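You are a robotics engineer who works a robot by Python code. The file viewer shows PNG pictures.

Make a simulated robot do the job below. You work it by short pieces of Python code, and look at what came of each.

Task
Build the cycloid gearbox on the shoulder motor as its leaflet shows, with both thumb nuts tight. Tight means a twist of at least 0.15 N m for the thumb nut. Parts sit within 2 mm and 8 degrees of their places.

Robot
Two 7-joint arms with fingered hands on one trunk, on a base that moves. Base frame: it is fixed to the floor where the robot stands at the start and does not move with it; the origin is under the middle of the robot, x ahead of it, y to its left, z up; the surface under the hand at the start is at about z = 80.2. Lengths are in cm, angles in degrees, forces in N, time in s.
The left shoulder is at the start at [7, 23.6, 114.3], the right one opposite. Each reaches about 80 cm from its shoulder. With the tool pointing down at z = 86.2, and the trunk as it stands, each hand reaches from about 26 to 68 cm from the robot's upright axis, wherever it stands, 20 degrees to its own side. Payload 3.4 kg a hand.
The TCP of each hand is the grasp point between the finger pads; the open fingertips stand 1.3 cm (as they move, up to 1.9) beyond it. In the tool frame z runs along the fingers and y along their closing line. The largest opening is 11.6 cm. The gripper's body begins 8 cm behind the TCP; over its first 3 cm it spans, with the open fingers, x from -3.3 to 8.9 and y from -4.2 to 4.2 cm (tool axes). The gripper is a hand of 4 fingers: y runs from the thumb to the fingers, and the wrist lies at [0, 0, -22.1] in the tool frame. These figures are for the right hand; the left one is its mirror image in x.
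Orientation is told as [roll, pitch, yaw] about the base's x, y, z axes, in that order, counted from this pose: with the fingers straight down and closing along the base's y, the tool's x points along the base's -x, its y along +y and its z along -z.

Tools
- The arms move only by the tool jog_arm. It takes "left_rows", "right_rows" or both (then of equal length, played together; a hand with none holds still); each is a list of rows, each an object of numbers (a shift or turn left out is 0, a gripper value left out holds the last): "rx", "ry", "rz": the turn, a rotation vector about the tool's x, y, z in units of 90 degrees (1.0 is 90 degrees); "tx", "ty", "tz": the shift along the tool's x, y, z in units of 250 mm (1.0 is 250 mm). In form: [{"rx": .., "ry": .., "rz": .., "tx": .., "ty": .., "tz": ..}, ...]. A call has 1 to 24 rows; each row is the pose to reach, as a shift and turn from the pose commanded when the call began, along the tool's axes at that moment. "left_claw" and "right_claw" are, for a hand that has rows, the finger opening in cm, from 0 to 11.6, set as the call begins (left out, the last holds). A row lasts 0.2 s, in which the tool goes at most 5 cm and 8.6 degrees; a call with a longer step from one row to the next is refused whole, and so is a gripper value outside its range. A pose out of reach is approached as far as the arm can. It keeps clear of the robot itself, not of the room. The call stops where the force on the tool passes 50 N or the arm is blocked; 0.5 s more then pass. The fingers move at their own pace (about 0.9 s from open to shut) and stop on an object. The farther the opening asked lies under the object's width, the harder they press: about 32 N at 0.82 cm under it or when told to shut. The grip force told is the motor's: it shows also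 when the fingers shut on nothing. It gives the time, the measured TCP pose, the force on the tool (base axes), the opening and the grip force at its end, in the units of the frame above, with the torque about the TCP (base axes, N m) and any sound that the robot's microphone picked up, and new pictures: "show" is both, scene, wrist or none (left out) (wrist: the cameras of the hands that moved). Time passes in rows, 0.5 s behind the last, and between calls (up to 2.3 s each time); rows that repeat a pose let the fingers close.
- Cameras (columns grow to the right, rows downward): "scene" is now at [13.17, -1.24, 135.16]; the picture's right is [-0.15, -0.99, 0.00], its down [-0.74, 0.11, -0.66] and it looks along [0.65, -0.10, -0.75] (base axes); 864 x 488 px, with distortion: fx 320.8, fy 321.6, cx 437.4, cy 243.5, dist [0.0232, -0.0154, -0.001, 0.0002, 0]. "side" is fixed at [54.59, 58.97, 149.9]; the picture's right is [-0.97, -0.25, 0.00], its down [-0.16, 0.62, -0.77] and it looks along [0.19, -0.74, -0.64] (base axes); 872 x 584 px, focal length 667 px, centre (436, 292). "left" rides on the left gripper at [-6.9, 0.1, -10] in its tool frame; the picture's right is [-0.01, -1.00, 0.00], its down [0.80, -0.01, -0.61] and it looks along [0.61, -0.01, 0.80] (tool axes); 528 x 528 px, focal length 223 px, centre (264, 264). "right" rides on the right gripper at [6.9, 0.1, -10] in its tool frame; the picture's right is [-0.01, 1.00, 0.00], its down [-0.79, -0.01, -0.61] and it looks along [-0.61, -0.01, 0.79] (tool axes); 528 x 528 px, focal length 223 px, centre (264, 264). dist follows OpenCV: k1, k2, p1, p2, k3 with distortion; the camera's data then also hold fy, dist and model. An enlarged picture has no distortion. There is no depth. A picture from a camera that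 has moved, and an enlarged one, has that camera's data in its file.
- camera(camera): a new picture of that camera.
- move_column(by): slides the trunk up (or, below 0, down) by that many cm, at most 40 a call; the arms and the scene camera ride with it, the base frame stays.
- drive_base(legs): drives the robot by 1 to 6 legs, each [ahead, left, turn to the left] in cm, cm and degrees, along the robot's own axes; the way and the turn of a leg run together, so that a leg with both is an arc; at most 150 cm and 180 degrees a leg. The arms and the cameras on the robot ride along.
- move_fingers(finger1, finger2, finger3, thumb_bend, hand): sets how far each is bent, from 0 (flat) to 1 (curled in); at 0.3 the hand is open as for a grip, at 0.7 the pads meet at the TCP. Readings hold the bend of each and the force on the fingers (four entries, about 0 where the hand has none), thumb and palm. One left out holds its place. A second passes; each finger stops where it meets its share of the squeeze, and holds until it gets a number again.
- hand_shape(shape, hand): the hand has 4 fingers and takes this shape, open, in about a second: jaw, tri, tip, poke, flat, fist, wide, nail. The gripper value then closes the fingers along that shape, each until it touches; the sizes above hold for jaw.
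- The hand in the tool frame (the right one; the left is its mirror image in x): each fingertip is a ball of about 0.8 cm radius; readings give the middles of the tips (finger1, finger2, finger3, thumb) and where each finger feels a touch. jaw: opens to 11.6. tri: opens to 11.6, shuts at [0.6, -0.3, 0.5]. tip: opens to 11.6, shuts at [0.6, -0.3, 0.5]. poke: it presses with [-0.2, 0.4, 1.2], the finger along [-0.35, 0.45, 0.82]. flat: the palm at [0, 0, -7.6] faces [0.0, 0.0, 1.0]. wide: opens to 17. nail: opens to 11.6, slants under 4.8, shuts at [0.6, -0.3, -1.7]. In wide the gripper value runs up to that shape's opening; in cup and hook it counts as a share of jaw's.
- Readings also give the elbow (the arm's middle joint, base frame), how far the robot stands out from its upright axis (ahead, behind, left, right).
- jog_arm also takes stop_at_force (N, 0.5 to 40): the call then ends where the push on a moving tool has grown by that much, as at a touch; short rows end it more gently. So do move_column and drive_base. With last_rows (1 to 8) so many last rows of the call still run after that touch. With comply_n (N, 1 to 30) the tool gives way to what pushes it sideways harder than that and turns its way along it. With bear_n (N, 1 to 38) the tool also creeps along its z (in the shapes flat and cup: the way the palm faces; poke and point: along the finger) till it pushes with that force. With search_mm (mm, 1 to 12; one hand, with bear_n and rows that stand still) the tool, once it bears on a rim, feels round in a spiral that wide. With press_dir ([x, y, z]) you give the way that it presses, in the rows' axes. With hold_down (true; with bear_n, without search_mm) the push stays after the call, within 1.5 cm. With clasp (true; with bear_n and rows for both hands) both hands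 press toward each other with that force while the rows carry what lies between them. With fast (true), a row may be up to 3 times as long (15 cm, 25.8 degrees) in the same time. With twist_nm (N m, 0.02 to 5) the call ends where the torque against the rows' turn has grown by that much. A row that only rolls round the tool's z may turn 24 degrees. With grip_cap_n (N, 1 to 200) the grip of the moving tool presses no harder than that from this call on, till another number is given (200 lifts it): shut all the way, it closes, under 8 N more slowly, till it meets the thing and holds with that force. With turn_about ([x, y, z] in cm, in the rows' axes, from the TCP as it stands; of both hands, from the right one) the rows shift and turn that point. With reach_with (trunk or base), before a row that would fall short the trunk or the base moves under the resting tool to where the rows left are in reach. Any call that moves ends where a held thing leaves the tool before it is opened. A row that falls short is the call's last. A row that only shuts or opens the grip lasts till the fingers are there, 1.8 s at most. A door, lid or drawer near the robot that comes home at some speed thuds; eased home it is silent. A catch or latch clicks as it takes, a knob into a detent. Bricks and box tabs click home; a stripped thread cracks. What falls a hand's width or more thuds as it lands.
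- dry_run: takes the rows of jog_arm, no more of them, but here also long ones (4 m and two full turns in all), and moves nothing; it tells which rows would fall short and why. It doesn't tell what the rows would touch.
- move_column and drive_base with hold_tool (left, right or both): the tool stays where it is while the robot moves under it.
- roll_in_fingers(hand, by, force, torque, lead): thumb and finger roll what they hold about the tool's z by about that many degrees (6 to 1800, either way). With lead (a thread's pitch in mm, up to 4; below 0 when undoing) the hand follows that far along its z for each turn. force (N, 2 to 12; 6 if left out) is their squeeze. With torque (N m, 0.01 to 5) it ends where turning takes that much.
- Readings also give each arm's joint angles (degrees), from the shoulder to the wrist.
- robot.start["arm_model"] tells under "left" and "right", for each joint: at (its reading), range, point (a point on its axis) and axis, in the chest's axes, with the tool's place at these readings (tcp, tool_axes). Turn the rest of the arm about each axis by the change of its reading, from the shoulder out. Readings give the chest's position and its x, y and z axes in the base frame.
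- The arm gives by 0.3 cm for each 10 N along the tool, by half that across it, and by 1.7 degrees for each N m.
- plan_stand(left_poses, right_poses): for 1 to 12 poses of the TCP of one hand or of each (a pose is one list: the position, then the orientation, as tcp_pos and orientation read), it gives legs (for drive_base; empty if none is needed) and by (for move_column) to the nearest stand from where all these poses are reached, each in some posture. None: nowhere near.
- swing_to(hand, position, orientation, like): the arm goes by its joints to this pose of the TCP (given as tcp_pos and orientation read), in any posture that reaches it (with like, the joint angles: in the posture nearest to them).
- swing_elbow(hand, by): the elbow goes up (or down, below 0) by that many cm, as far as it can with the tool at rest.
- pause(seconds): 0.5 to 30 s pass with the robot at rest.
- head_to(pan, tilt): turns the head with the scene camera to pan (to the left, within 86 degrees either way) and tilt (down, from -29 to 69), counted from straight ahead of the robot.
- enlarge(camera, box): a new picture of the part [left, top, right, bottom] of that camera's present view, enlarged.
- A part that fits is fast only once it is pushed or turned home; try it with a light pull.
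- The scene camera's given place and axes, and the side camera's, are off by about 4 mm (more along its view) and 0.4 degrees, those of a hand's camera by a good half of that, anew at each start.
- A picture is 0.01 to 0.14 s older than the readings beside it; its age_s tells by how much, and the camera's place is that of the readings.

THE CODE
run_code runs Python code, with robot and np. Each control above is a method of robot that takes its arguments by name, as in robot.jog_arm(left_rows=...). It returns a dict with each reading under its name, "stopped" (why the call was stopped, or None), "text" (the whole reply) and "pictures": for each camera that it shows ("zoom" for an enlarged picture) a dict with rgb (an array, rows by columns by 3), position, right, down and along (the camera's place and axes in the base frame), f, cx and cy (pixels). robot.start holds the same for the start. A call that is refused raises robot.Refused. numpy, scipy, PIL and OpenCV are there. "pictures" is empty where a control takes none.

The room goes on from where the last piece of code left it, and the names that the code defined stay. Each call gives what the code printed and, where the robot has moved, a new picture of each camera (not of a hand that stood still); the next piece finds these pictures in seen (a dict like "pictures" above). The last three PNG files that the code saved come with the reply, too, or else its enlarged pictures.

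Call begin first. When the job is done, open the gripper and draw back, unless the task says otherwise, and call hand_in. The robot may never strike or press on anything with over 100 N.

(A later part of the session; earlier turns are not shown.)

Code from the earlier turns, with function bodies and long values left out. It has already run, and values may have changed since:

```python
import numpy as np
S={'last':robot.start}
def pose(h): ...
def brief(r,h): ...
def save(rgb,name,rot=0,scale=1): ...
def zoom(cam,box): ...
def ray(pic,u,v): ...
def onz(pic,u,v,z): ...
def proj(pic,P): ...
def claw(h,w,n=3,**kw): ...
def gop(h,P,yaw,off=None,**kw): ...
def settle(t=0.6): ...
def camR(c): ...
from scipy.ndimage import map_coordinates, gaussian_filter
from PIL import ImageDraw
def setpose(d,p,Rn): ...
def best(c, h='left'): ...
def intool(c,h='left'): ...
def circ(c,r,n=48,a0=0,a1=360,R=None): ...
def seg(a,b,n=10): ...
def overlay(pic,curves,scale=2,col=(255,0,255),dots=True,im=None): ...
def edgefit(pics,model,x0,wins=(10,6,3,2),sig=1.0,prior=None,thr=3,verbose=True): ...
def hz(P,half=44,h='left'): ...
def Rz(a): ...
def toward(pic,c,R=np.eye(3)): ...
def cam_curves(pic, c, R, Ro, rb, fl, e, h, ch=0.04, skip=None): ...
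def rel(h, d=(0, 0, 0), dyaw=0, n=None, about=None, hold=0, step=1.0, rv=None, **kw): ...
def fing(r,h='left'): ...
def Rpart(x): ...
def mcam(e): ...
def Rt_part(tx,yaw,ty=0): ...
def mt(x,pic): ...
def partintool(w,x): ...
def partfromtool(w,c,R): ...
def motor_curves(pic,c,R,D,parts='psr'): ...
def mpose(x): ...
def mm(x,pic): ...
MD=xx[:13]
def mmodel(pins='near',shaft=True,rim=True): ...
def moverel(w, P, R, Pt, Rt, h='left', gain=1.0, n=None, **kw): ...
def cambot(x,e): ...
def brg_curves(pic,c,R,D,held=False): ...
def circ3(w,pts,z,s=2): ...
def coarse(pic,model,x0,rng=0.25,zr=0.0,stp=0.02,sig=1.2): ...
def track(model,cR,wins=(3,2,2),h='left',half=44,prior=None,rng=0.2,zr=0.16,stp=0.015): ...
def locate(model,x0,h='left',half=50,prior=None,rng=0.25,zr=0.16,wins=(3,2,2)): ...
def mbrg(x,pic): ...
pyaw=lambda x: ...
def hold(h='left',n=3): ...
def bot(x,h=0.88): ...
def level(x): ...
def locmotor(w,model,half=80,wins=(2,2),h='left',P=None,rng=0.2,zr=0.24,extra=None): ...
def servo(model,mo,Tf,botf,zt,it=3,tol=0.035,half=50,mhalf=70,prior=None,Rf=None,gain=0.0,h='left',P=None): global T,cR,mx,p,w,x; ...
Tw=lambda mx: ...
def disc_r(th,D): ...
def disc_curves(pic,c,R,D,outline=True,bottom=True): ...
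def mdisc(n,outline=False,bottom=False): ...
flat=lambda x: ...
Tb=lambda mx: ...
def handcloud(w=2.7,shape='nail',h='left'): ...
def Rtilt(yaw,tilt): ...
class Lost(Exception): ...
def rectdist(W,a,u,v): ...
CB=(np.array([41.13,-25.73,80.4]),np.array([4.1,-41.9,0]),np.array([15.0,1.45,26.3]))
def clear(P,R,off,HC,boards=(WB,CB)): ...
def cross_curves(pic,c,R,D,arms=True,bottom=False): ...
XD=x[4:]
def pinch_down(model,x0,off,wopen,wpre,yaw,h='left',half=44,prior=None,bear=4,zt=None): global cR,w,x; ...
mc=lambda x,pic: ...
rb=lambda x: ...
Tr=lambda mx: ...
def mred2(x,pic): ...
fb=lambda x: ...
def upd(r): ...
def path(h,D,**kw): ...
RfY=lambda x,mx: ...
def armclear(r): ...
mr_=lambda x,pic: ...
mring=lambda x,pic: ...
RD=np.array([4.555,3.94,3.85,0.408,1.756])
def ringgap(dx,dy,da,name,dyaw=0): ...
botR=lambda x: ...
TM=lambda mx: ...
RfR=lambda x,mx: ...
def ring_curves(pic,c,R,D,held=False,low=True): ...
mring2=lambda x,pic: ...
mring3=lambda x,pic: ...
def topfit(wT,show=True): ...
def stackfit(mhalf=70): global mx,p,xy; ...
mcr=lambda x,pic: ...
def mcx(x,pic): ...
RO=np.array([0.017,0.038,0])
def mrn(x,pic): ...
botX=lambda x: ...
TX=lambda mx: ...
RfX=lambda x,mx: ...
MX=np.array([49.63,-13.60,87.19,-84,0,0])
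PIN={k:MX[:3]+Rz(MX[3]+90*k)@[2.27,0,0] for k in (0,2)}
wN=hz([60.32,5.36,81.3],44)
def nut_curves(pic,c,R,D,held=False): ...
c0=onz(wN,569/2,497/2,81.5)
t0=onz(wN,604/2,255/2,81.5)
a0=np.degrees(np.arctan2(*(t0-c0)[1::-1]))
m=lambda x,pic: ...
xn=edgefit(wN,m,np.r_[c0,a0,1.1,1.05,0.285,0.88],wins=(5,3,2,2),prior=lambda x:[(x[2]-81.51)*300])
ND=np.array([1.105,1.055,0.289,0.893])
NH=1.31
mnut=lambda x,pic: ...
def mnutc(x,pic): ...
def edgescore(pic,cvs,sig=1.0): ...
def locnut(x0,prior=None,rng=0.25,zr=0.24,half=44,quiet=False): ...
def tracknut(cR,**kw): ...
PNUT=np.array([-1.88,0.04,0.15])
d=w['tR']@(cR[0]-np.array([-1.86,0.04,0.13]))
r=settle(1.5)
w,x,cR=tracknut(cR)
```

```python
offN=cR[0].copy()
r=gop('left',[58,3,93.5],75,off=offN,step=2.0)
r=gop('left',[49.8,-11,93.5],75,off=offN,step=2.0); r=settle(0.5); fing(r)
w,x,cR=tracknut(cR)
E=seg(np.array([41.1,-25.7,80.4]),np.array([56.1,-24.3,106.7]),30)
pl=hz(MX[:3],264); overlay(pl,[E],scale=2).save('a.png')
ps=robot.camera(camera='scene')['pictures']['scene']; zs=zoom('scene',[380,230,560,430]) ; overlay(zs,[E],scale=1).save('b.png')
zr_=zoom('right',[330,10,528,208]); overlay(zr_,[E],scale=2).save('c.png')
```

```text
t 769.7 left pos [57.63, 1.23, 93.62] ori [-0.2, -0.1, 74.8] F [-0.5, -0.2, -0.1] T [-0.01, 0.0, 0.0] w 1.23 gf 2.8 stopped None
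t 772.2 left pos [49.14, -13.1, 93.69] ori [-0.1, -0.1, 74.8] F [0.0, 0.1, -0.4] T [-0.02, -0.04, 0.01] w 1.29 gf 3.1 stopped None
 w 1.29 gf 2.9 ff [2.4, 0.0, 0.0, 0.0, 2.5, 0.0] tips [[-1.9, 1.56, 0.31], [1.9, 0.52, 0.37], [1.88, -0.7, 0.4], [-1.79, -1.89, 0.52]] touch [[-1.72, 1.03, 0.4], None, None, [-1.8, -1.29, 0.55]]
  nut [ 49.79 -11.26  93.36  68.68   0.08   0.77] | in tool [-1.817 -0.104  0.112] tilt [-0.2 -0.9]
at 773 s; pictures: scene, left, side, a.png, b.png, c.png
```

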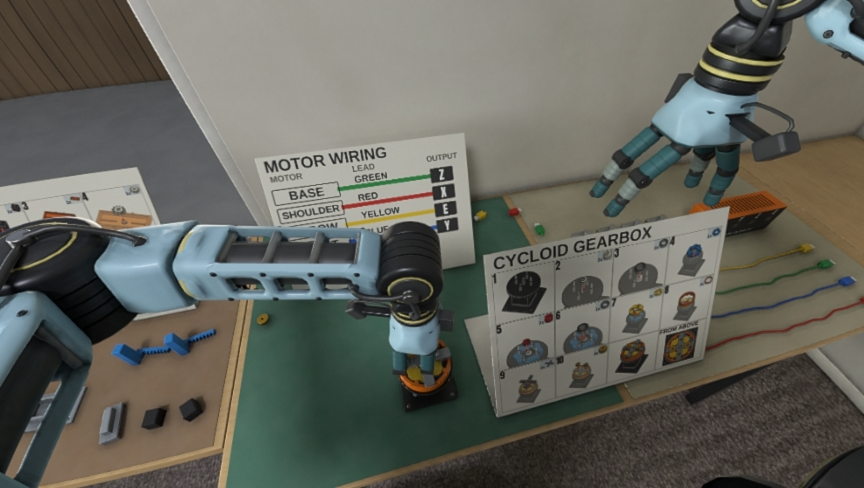

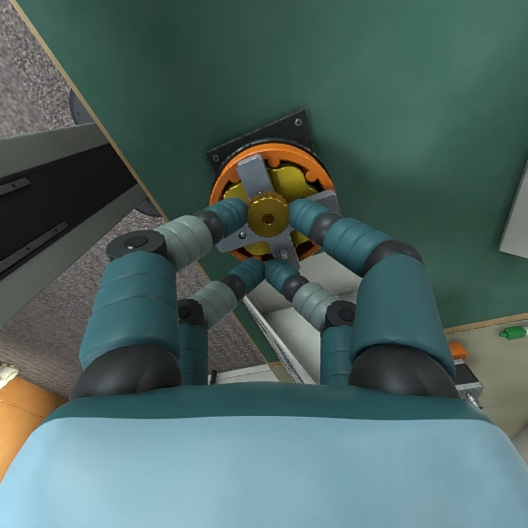

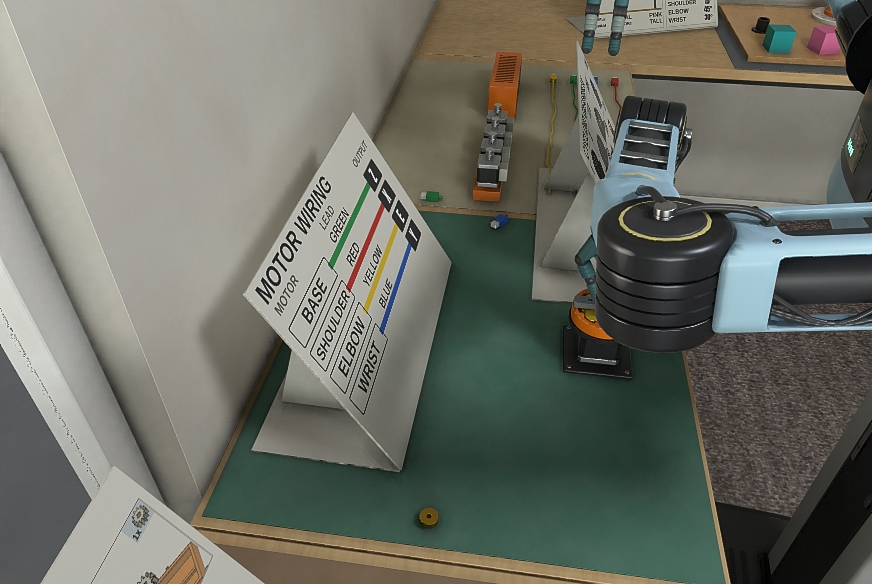

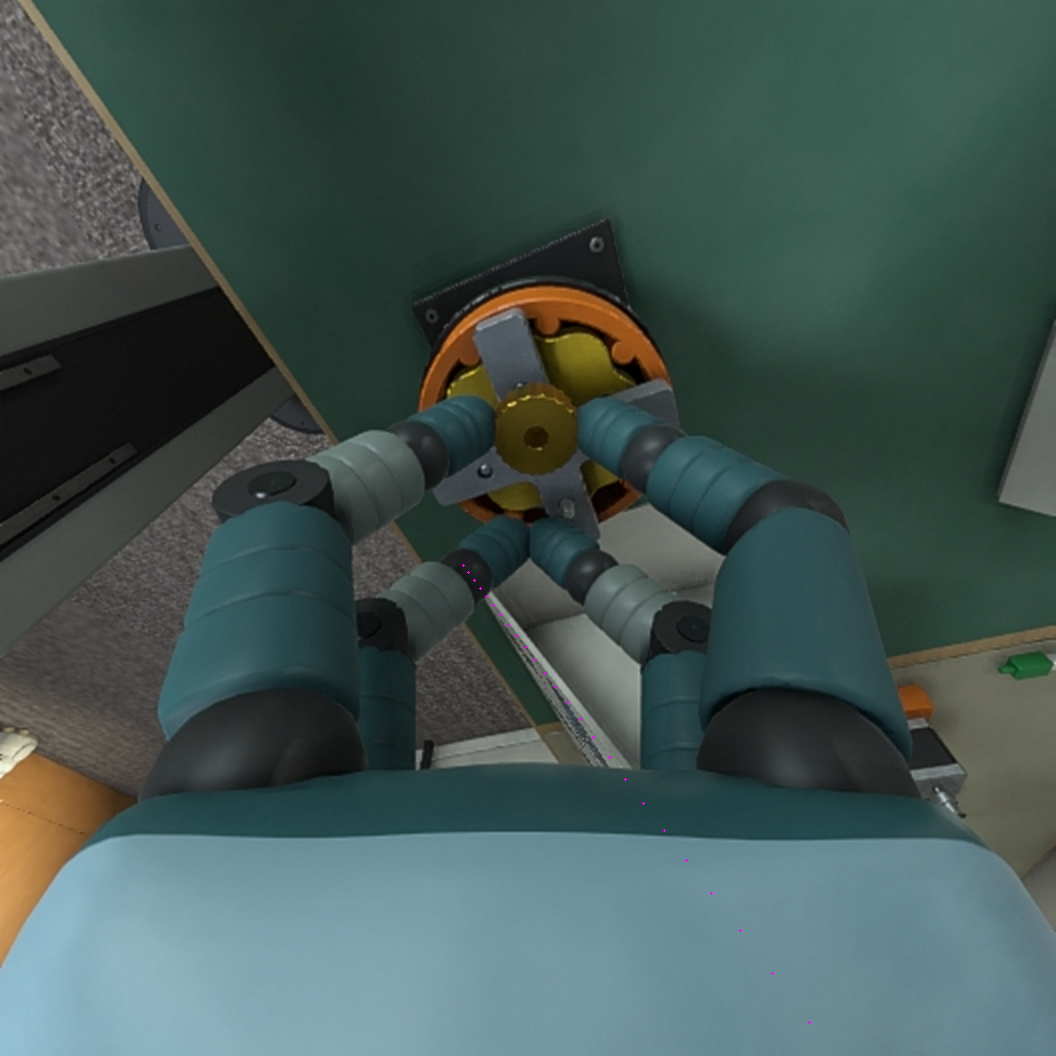

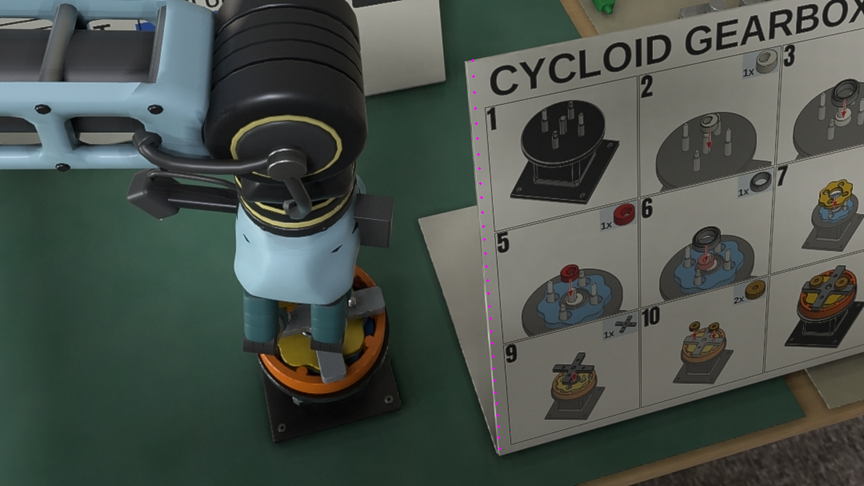

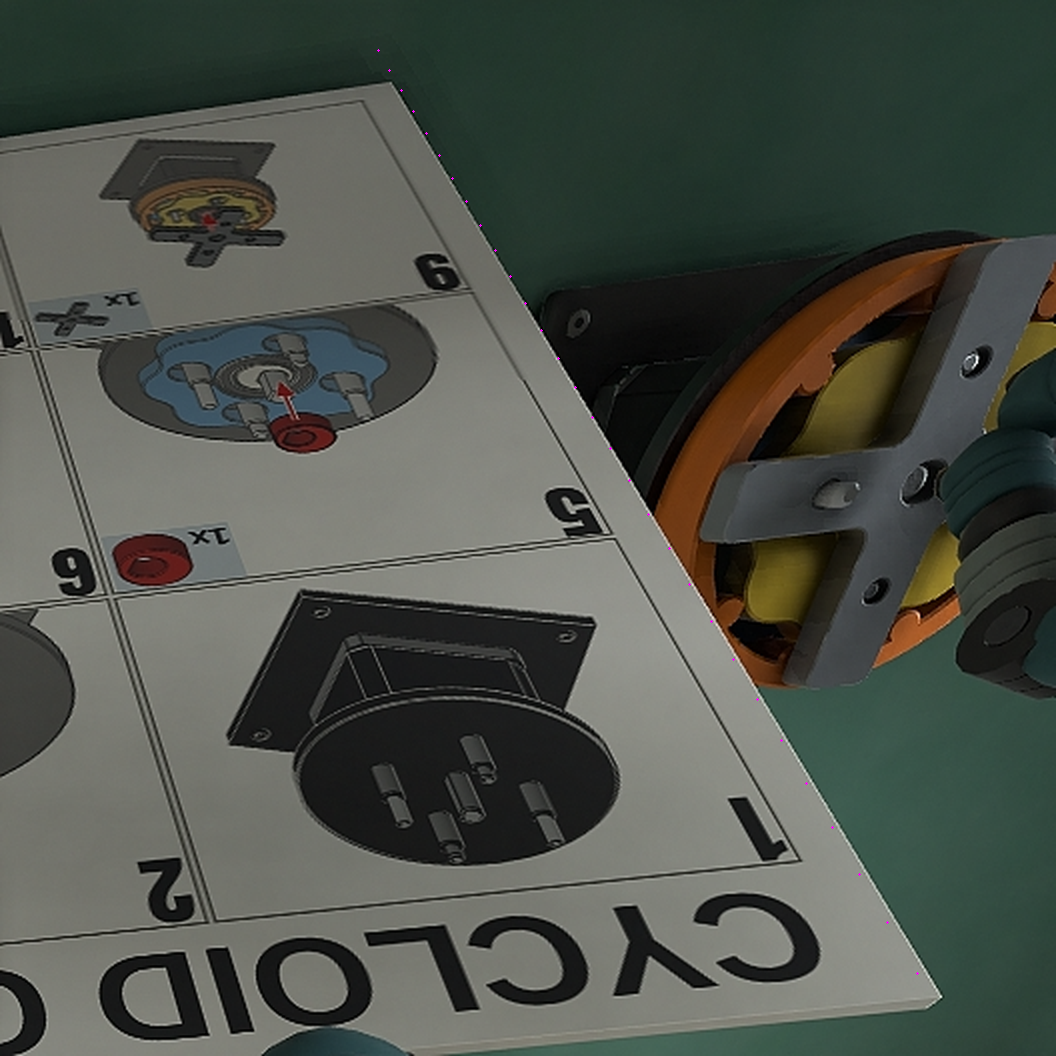

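```python
XT=2.72
def gbcurves(x,pic):
    c=x[:3]; R=Rz(x[3]); cv=cross_curves(pic,c+[0,0,XT],R,XD,True,False)
    cv=[k for i,k in enumerate(cv) if i not in (1,9)]     # no holes round the long pins
    for k in (0,2): cv.append(circ(c+Rz(x[3]+90*k)@[2.27,0,MD[1]],MD[4],14,0,335))
    cr=c+RO+[0,0,RD[4]-0.015]; az=toward(pic,cr,R)
    cv.append(circ(cr-[0,0,RD[4]-0.05],RD[0],30,az-40,az+40,R))
    return cv
def handmask(pic,P,nuts=()):
    # True where a world point is hidden by my fingers, or by a nut
    r=S['last']; T=np.array(r['left_fingertips']); sp=[]
    for t in T:
        s=np.sign(t[1]); k=np.array([t[0],s*(abs(t[1])*0.45+4.3),-4.0])
        sp+=[[*q,1.12] for q in seg(t,k,12)]+[[*q,1.6] for q in seg(k,[t[0],s*3.2,-8],6)]
    sp=np.array(sp); C=sp[:,:3]@pic['tR'].T+pic['tp']; rad=sp[:,3]
    for n in nuts:
        for dz in (0.1,0.45,0.8): C=np.vstack([C,np.array(n[:3])-[0,0,dz]]); rad=np.r_[rad,1.25]
    o=pic['position']; d=P-o; L=np.linalg.norm(d,axis=1); d=d/L[:,None]; V=C-o
    t=d@V.T; dist=np.sqrt(np.maximum((V**2).sum(1)[None]-t**2,0))
    return ((dist<rad[None])&(t<L[:,None]+1.0)).any(1)
def mgb(nuts):
    def f(x,pic):
        cv=gbcurves(x,pic)
        if '_m' not in pic: pic['_m']=[~handmask(pic,k,nuts) for k in cv]
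        return [k[m_] for k,m_ in zip(cv,pic['_m']) if m_.sum()>=4]
    return f
def locgb(w,nuts,half=105):
    p=hz(MX[:3]+[0,0,2.3],half); p=setpose(p,w['position'],camR(w)); p['tp']=w['tp']; p['tR']=w['tR']
    f=mgb(nuts); x=coarse(p,f,MX[:4],0.2,0.24,0.02)
    x=edgefit(p,f,x,wins=(2,2),prior=lambda x:[(x[3]-MX[3])/0.3],verbose=False); print('  gearbox',x.round(3))
    return p,x,f
pintop=lambda g,k: g[:3]+Rz(g[3]+90*k)@[2.27,0,MD[1]]
botN=lambda x: bot(x,NH)
r=moverel(w,botN(x),level(x),PIN[0]+[0,0,3.5+0.8],np.eye(3),gain=0,stop_at_force=2); brief(r,'left'); r=settle(0.5)
w,x,cR=tracknut(cR); p,g,f=locgb(w,[x]); e=botN(x)-pintop(g,0); print(e.round(3))
overlay(p,f(g,p)+mnut(x,p),scale=2).save('o.png')
zs=zoom('scene',[380,230,560,430]); save(zs['rgb'],'b.png')
```

```text
t 775.2 left pos [49.44, -17.55, 93.12] ori [-0.1, -0.1, 74.8] F [-0.4, 0.4, 0.7] T [0.01, 0.0, 0.05] w 1.29 gf 2.7 stopped None
  nut [ 49.81 -15.92  93.02  68.82   0.02   0.4 ] | in tool [-1.815 -0.103  0.106] tilt [-0.2 -0.5]
  gearbox [ 49.512 -13.653  87.164 -84.029]
[ 0.052 -0.007  1.051]
at 776 s; pictures: scene, left, side, o.png, b.png
```

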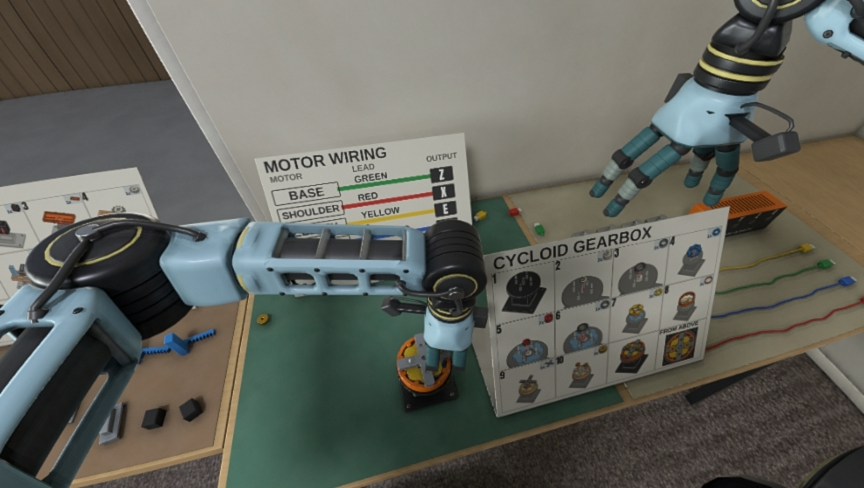

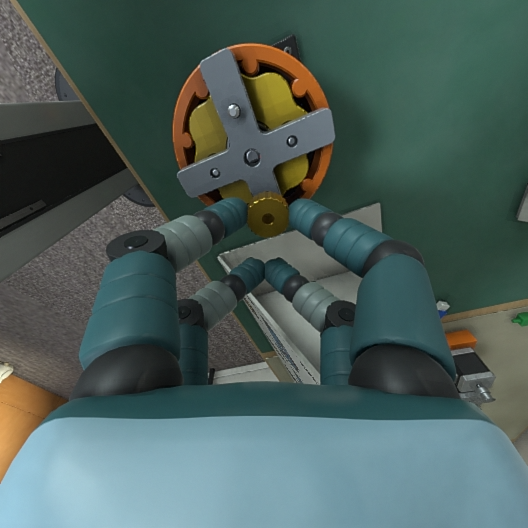

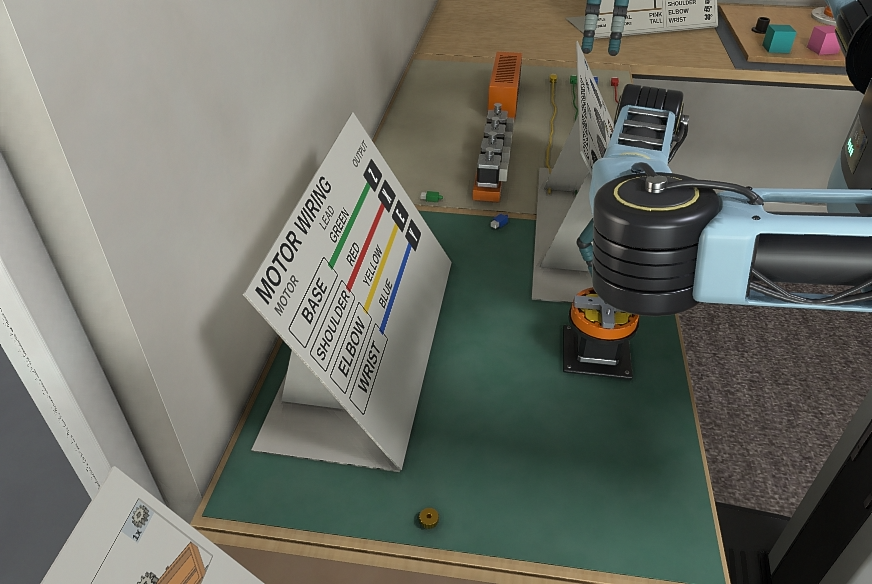

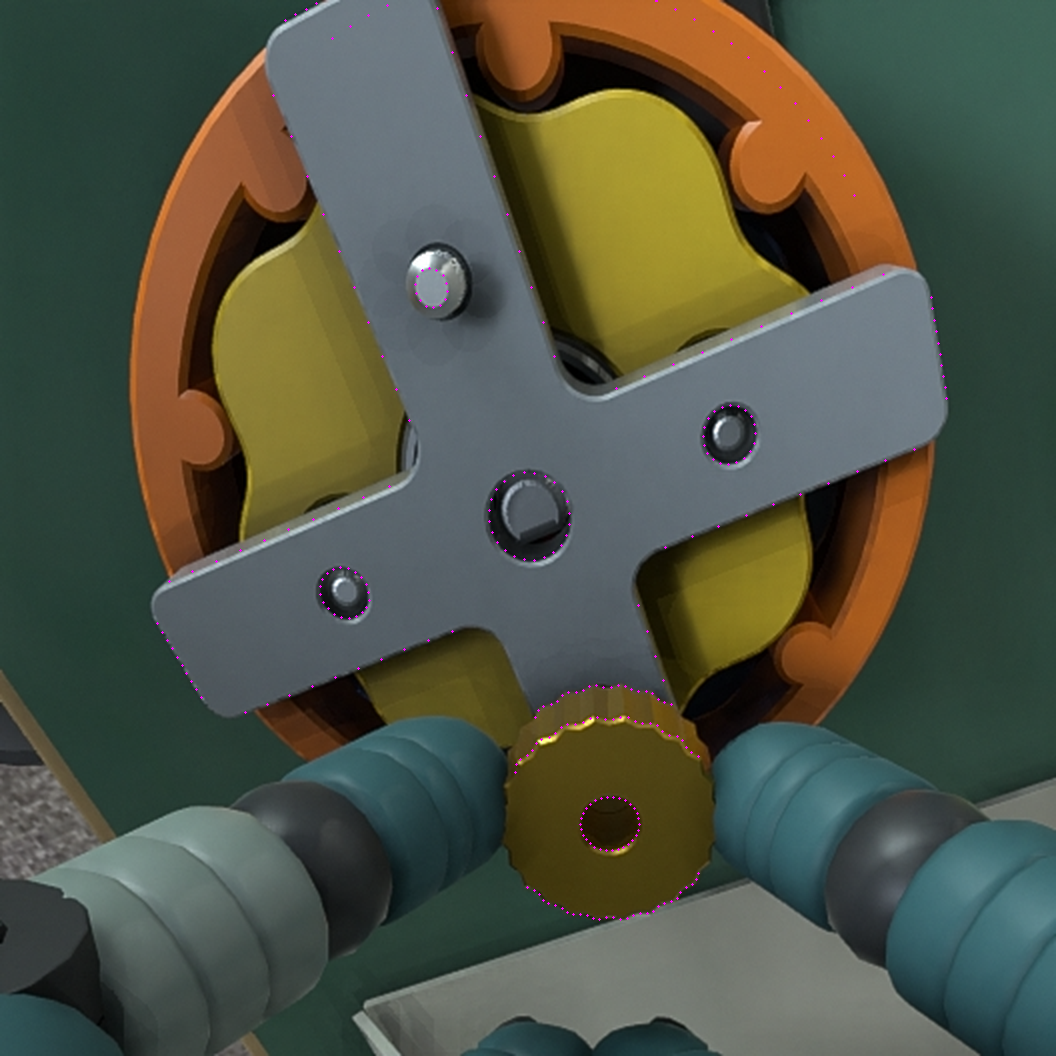

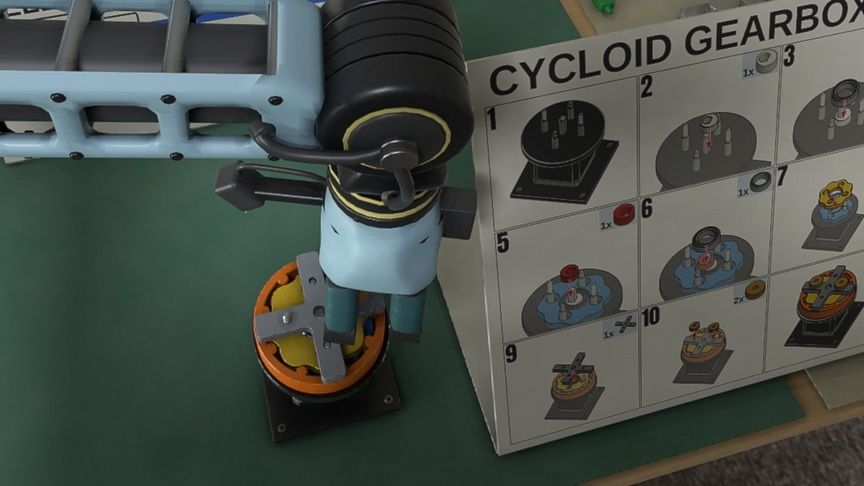

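```python
p_,R_=pose('left'); HC=handcloud(2.2,'tip'); W=HC[:,:3]@R_.T+p_
im=overlay(zs,[E],scale=1); dr=ImageDraw.Draw(im)
for q,rad in zip(W,HC[:,3]):
    u,v=proj(zs,q)[0]; s=zs['f']*rad/((q-zs['position'])@np.array(zs['along'])); dr.ellipse([u-s,v-s,u+s,v+s],outline=(255,255,0))
im.save('b.png')
for uv in [(475,188),(477,210),(472,240)]:
    o,d=ray(zs,*uv); 
    for ty in (-1.3,0,1.3):
        t=(ty-(R_.T@(o-p_))[1])/(R_.T@d)[1]; print(uv,(R_.T@(o+t*d-p_)).round(1),(o+t*d).round(1),round(float(rectdist((o+t*d)[None],*CB)[0]),1))
```

```text
(475, 188) [  5.2  -1.3 -11.2] [ 49.  -23.  104.3] 5.2
(475, 188) [  4.9  -0.  -13.4] [ 47.8 -22.5 106.5] 7.4
(475, 188) [  4.7   1.3 -15.6] [ 46.6 -21.9 108.7] 9.6
(477, 210) [ 5.6 -1.3 -8.8] [ 48.9 -23.4 101.9] 4.1
(477, 210) [  5.3  -0.  -11.1] [ 47.7 -22.8 104.2] 6.3
(477, 210) [  5.1   1.3 -13.4] [ 46.5 -22.2 106.5] 8.5
(472, 240) [ 5.7 -1.3 -5. ] [ 48.9 -23.5  98.1] 2.4
(472, 240) [ 5.4 -0.  -7.6] [ 47.7 -22.9 100.7] 4.7
(472, 240) [  5.2   1.3 -10.1] [ 46.5 -22.4 103.2] 7.0
at 776 s; pictures: b.png
```

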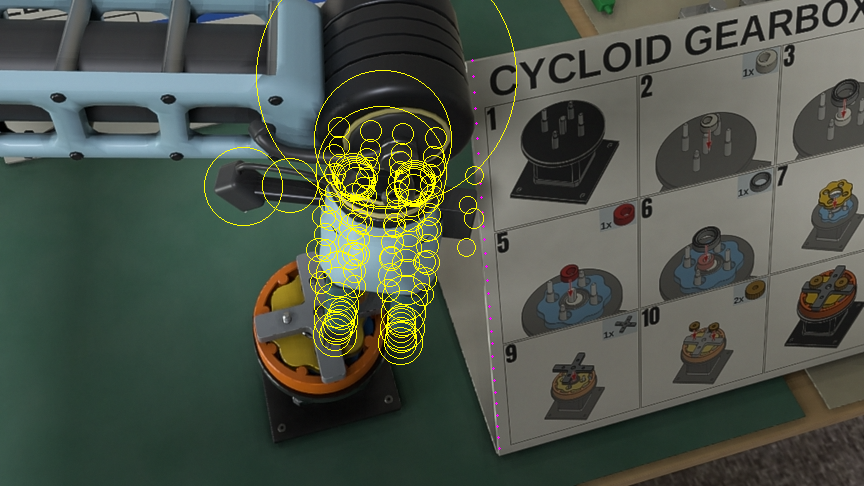

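```python
def gbcurves(x,pic):
    c=x[:3]; R=Rz(x[3]); cv=cross_curves(pic,c+[0,0,XT],R,XD,True,False)
    cv=[k for i,k in enumerate(cv) if i not in (1,9)]
    for k in (0,2): cv.append(circ(c+Rz(x[3]+90*k)@[2.27,0,MD[1]],MD[4],14,0,335))
    return cv
def meas(k,others=()):
    global w,x,cR,p,g,f
    w,x,cR=tracknut(cR); p,g,f=locgb(w,[x,*others]); e=botN(x)-pintop(g,k); print('  nut bottom - pin top',e.round(3)); return e
r=rel('left',[-0.6*e[0],-0.6*e[1],0.25-e[2]],n=4,stop_at_force=2); r=settle(0.5); e=meas(0)
for k in range(3):
    if np.hypot(*e[:2])<0.05: break
    r=rel('left',[-0.7*e[0],-0.7*e[1],0.6*(0.22-e[2])],n=1); r=settle(0.5); e=meas(0)
r=rel('left',[-0.5*e[0],-0.5*e[1],-0.7],n=10,stop_at_force=1.5); brief(r,'left'); r=settle(0.5); fing(r); print(r['left_mean force']); e=meas(0)
overlay(p,f(g,p)+mnut(x,p),scale=2).save('o.png'); save(w['rgb'],'a.png')
```

```text
nut [ 49.82 -15.9   92.19  68.97  -0.04   0.37] | in tool [-1.821 -0.103  0.09 ] tilt [-0.2 -0.4]
  gearbox [ 49.581 -13.607  87.15  -84.027]
  nut bottom - pin top [-0.008 -0.038  0.231]
t 780.4 left pos [49.32, -17.57, 91.69] ori [-0.1, -0.1, 74.8] F [0.9, -1.1, 0.3] T [-0.03, -0.05, 0.02] w 1.29 gf 3.3 stopped stopped in row 10 (left hand): the force on the tool changed by as much as was asked; the commanded pose now lies on the row's line, as far along as the tool got
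 w 1.29 gf 2.7 ff [2.4, 0.0, 0.0, 0.0, 2.5, 0.0] tips [[-1.9, 1.56, 0.31], [1.9, 0.52, 0.37], [1.88, -0.7, 0.4], [-1.79, -1.89, 0.52]] touch [[-1.77, 0.97, 0.34], None, None, [-1.7, -1.15, 0.54]]
[-0.24, -0.58, -0.4]
  nut [ 49.84 -15.84  91.61  71.26  -0.1   -0.2 ] | in tool [-1.731 -0.1    0.089] tilt [-0.2  0.1]
  gearbox [ 49.585 -13.62   87.153 -84.041]
  nut bottom - pin top [ 0.022  0.038 -0.349]
at 781 s; pictures: scene, left, side, o.png, a.png
```

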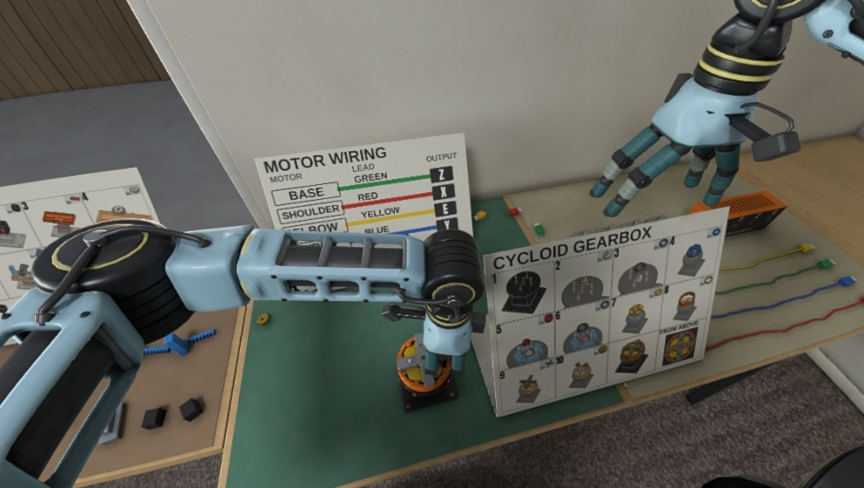

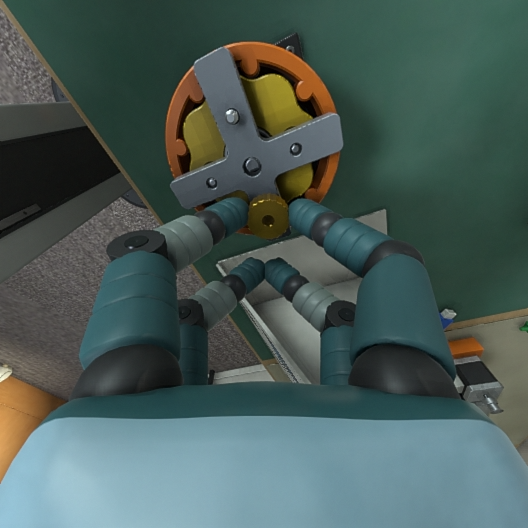

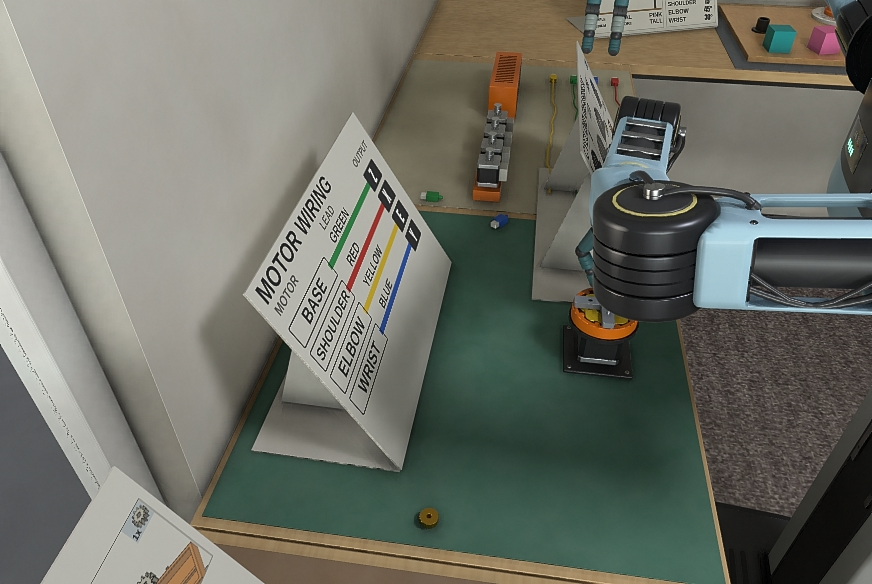

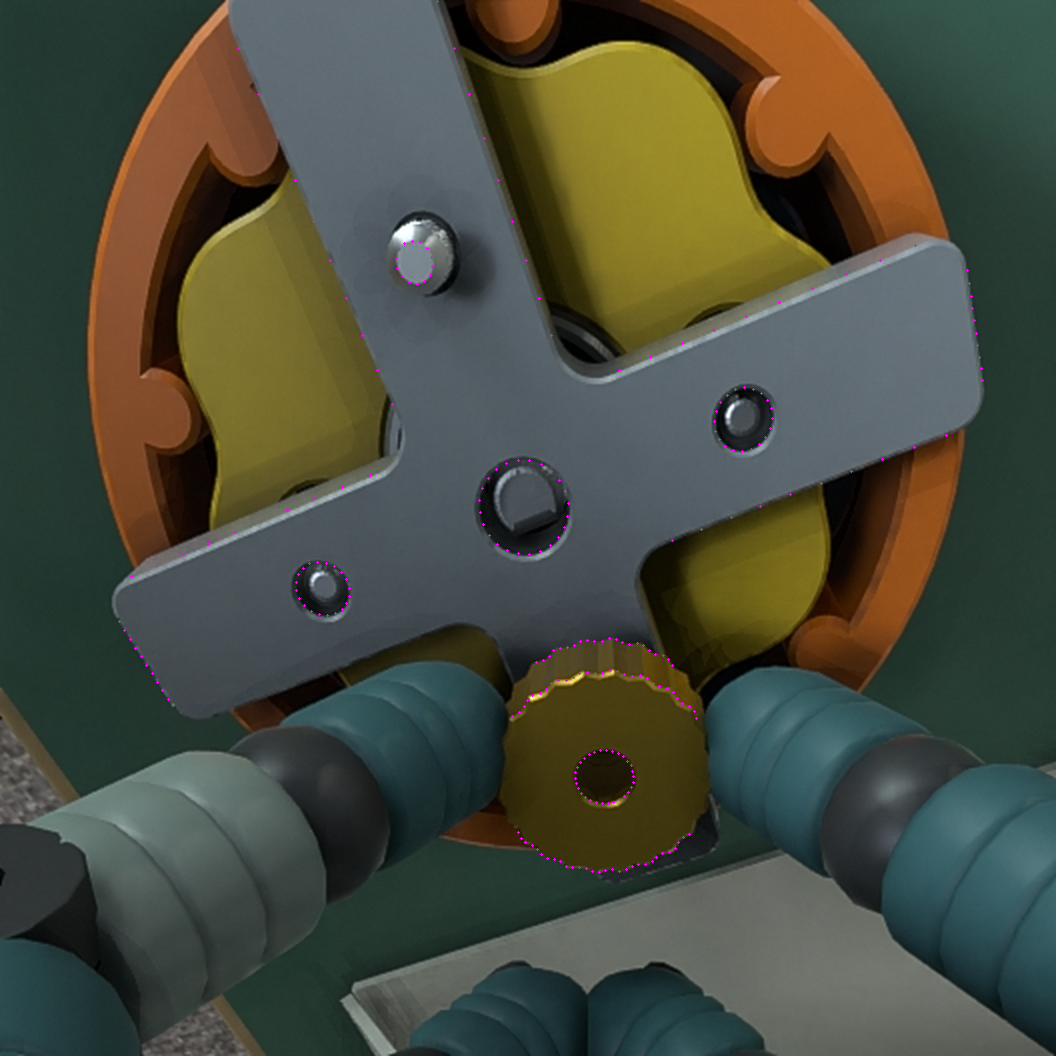

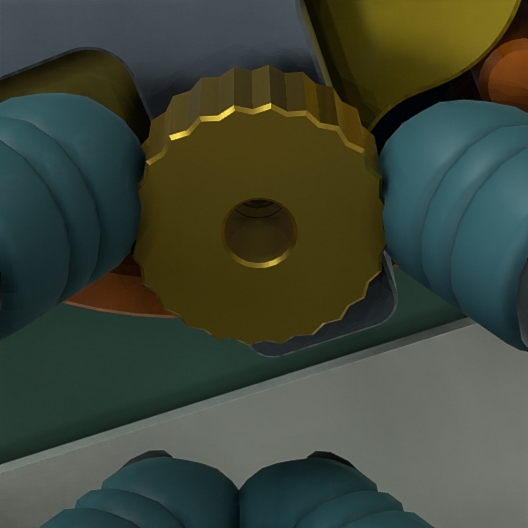

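```python
r=rel('left',[0,-0.05,-0.3],n=6,stop_at_force=2); brief(r,'left'); r=settle(1.0); fing(r); print(r['left_mean force']); e=meas(0)
save(w['rgb'],'a.png'); zs=zoom('scene',[405,325,475,385]); save(zs['rgb'],'b.png')
```

```text
t 782.2 left pos [49.3, -17.59, 91.66] ori [-0.1, -0.1, 74.8] F [0.0, -0.3, 0.8] T [0.03, 0.04, -0.04] w 1.3 gf 2.6 stopped stopped in row 4 (left hand): the force on the tool changed by as much as was asked; the commanded pose now lies on the row's line, as far along as the tool got
 w 1.3 gf 2.5 ff [2.7, 0.0, 0.0, 0.0, 2.6, 0.0] tips [[-1.88, 1.48, 0.34], [1.9, 0.52, 0.37], [1.88, -0.7, 0.4], [-1.79, -1.89, 0.52]] touch [[-1.68, 0.88, 0.4], None, None, [-1.68, -1.16, 0.47]]
[-0.08, 0.65, 0.25]
  nut [ 49.84 -15.84  91.61  71.39  -0.19  -0.2 ] | in tool [-1.756 -0.115  0.065] tilt [-0.3  0.1]
  gearbox [ 49.583 -13.624  87.142 -84.049]
  nut bottom - pin top [ 0.025  0.036 -0.344]
at 783 s; pictures: scene, side, a.png, b.png
```

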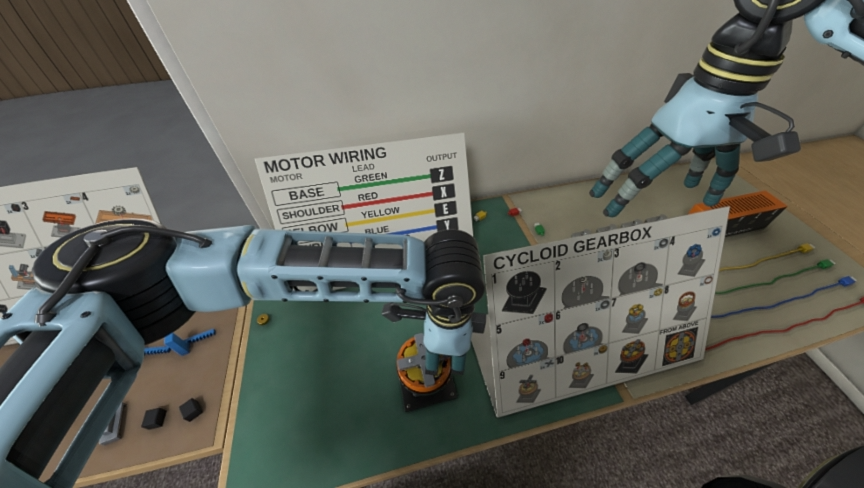

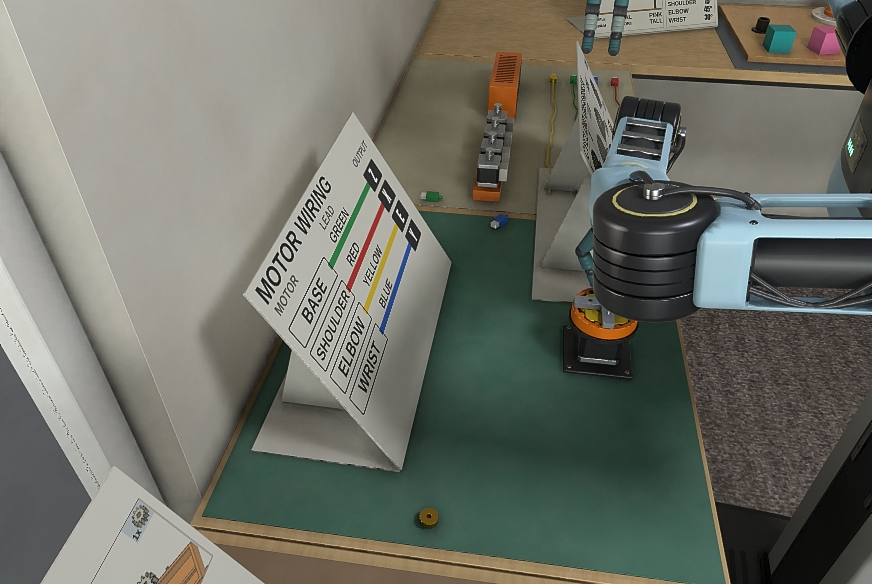

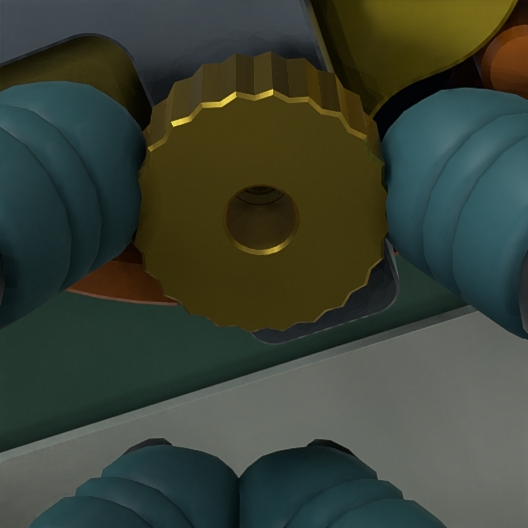

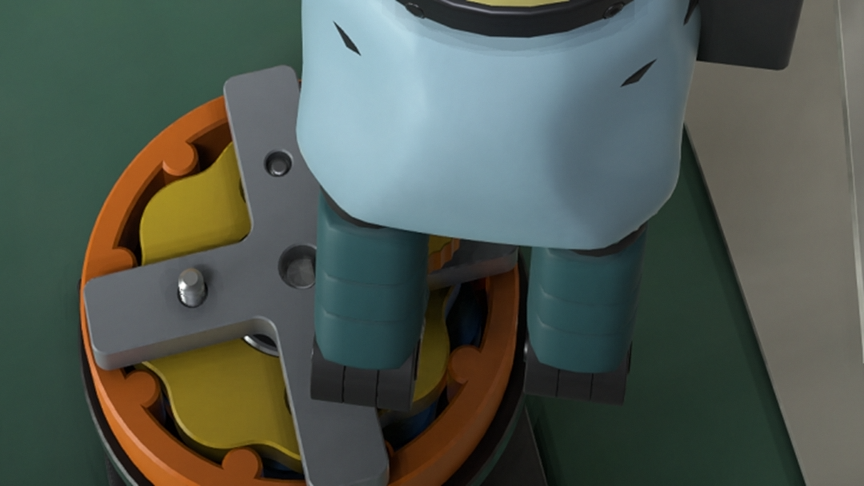

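```python
def turn(deg,about,dz=0.0,per=7.0,**kw):
    n=int(np.ceil(abs(deg)/per)); return rel('left',[0,0,dz],dyaw=deg,n=n,about=about,**kw)
def tz(r,about):
    p_,R_=pose('left'); F=np.array(r['left_wrist_force']); T=np.array(r['left_torque']); a=R_@np.array(about)/100
    return round(float(T[2]-np.cross(a,F)[2]),3)
ab=np.array([-1.78,-0.11,0.47])
r=turn(-100,ab,bear_n=2,twist_nm=0.12,grip_cap_n=5); brief(r,'left'); print(r['text'][:600]); r=settle(0.5); fing(r); print(r['left_mean force'],tz(r,ab))
cR=(cR[0],cR[1]); e=meas(0)
overlay(p,f(g,p)+mnut(x,p),scale=2).save('o.png')
```

```text
t 786.7 left pos [48.29, -14.91, 91.5] ori [-0.3, -0.2, -24.9] F [2.6, -1.9, 1.5] T [-0.03, -0.04, -0.05] w 1.29 gf 4.9 stopped None
t: 786.7
left_tcp_pos: [48.29, -14.91, 91.5]
left_orientation: [-0.3, -0.2, -24.9]
left_wrist_force: [2.6, -1.9, 1.5]
left_torque: [-0.03, -0.04, -0.05]
left_grip_width: 1.29
left_gripper_force: 4.9
left_shape: tip
left_bend: [0.65, 0.71, 0.71, 0.62]
left_finger forces: [4.0, 0.1, 0.0, 0.0, 5.3, 0.0]
left_fingertips: [[-1.88, 1.48, 0.34], [1.9, 0.52, 0.37], [1.95, -0.65, 0.42], [-1.87, -1.75, 0.38]]
left_touch: [[-1.9, 0.85, 0.48], -, -, [-1.95, -1.28, 0.4]]
left_joint angles: [86.3, 12.7, -101.5, 109.0, -97.8, 79.2, -18.0]
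left_elbow: [48.87, 15.19, 119.83]
right_tcp_pos: [56.28, -44.87, 115.
 w 1.29 gf 5.1 ff [4.0, 0.0, 0.0, 0.0, 5.4, 0.0] tips [[-1.88, 1.48, 0.34], [1.9, 0.52, 0.37], [1.95, -0.65, 0.42], [-1.87, -1.75, 0.38]] touch [[-1.88, 0.98, 0.4], None, None, [-1.94, -1.2, 0.4]]
[2.05, -2.36, 1.6] -0.018
  nut [ 49.98 -15.84  91.48 -30.59  -0.18   0.18] | in tool [-1.87  -0.145 -0.025] tilt [-0.2 -0.1]
  gearbox [ 49.702 -13.572  87.174 -84.052]
  nut bottom - pin top [ 0.043 -0.013 -0.499]
at 787 s; pictures: scene, left, side, o.png
```

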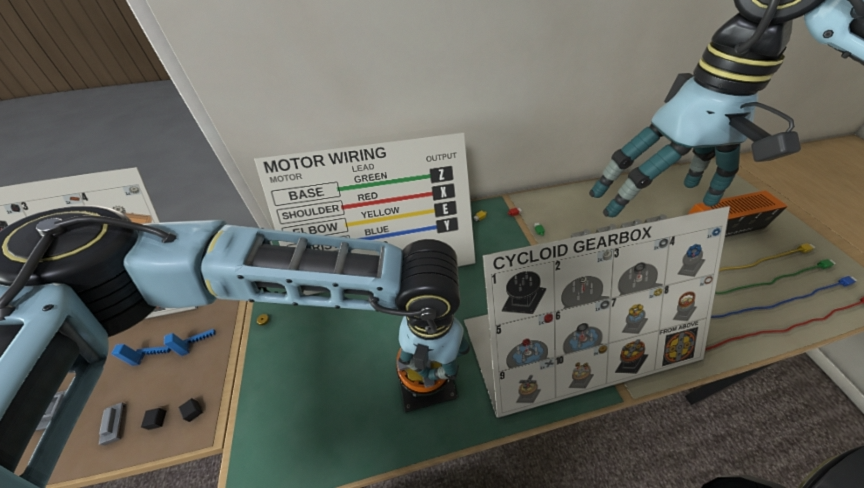

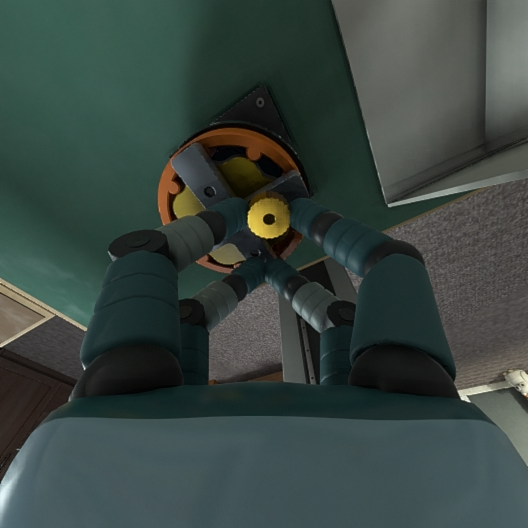

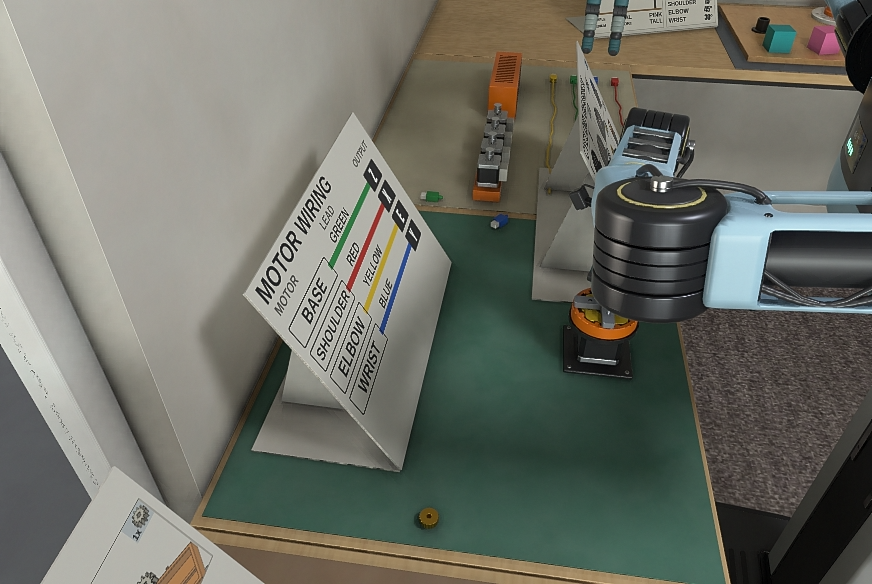

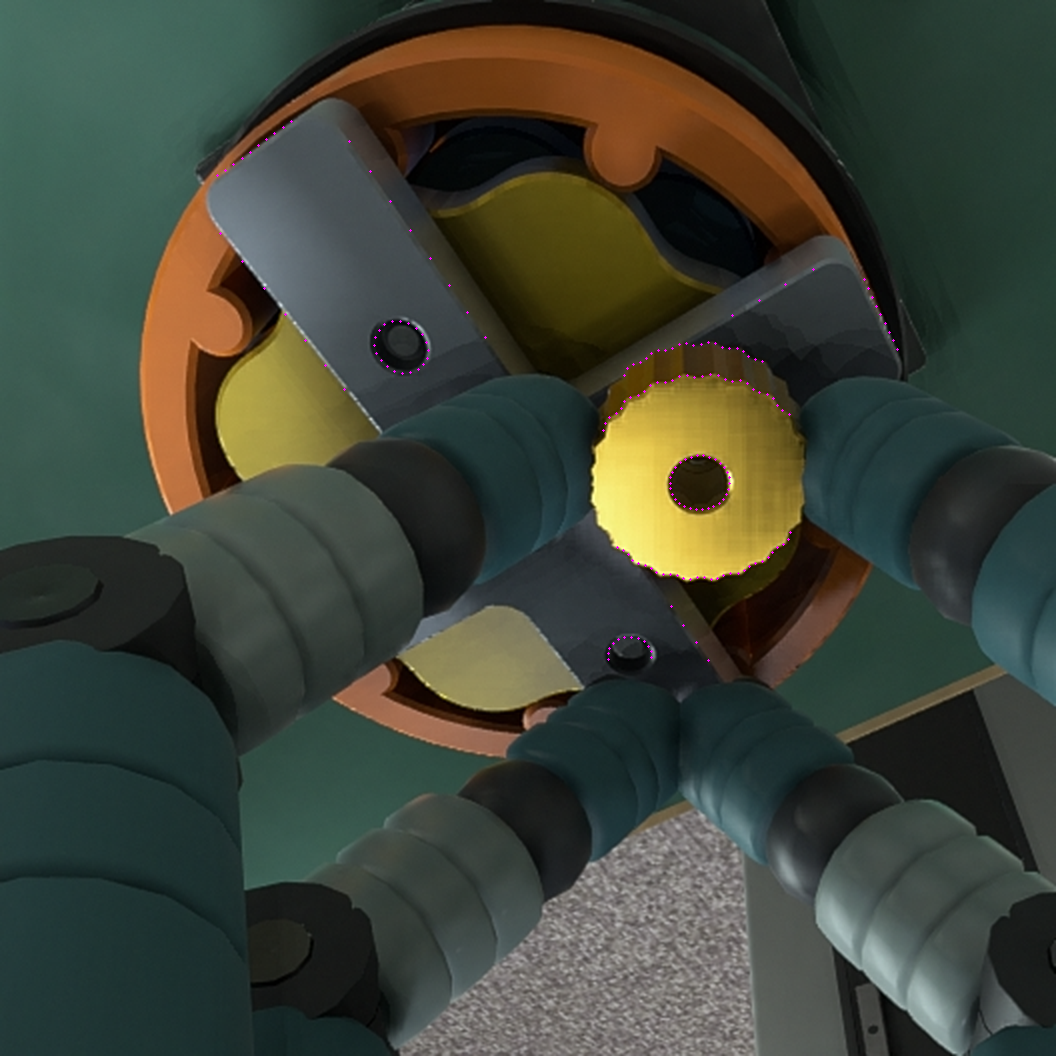

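```python
r=rel('left',[0.03,-0.03,0.22],n=4); r=settle(0.6); print(r['left_mean force']); e=meas(0)
r=claw('left',2.8,n=3); r=settle(0.5); e=meas(0); save(w['rgb'],'a.png')
LF0=zoom('scene',[470,190,750,430])['rgb']
```

```text
[0.12, -1.44, -0.99]
  nut [ 50.02 -15.76  91.5  -30.55  -0.12   0.19] | in tool [-1.818 -0.147  0.031] tilt [-0.2 -0. ]
  gearbox [ 49.787 -13.496  87.257 -84.365]
  nut bottom - pin top [ 0.001 -0.008 -0.571]
  nut [ 49.86 -15.84  91.55 -30.66  -0.07   0.13] | in tool [-1.818 -0.205  0.125] tilt [-0.2 -0.2]
  gearbox [ 49.588 -13.559  87.245 -84.354]
  nut bottom - pin top [ 0.048 -0.019 -0.504]
at 791 s; pictures: scene, left, side, a.png
```

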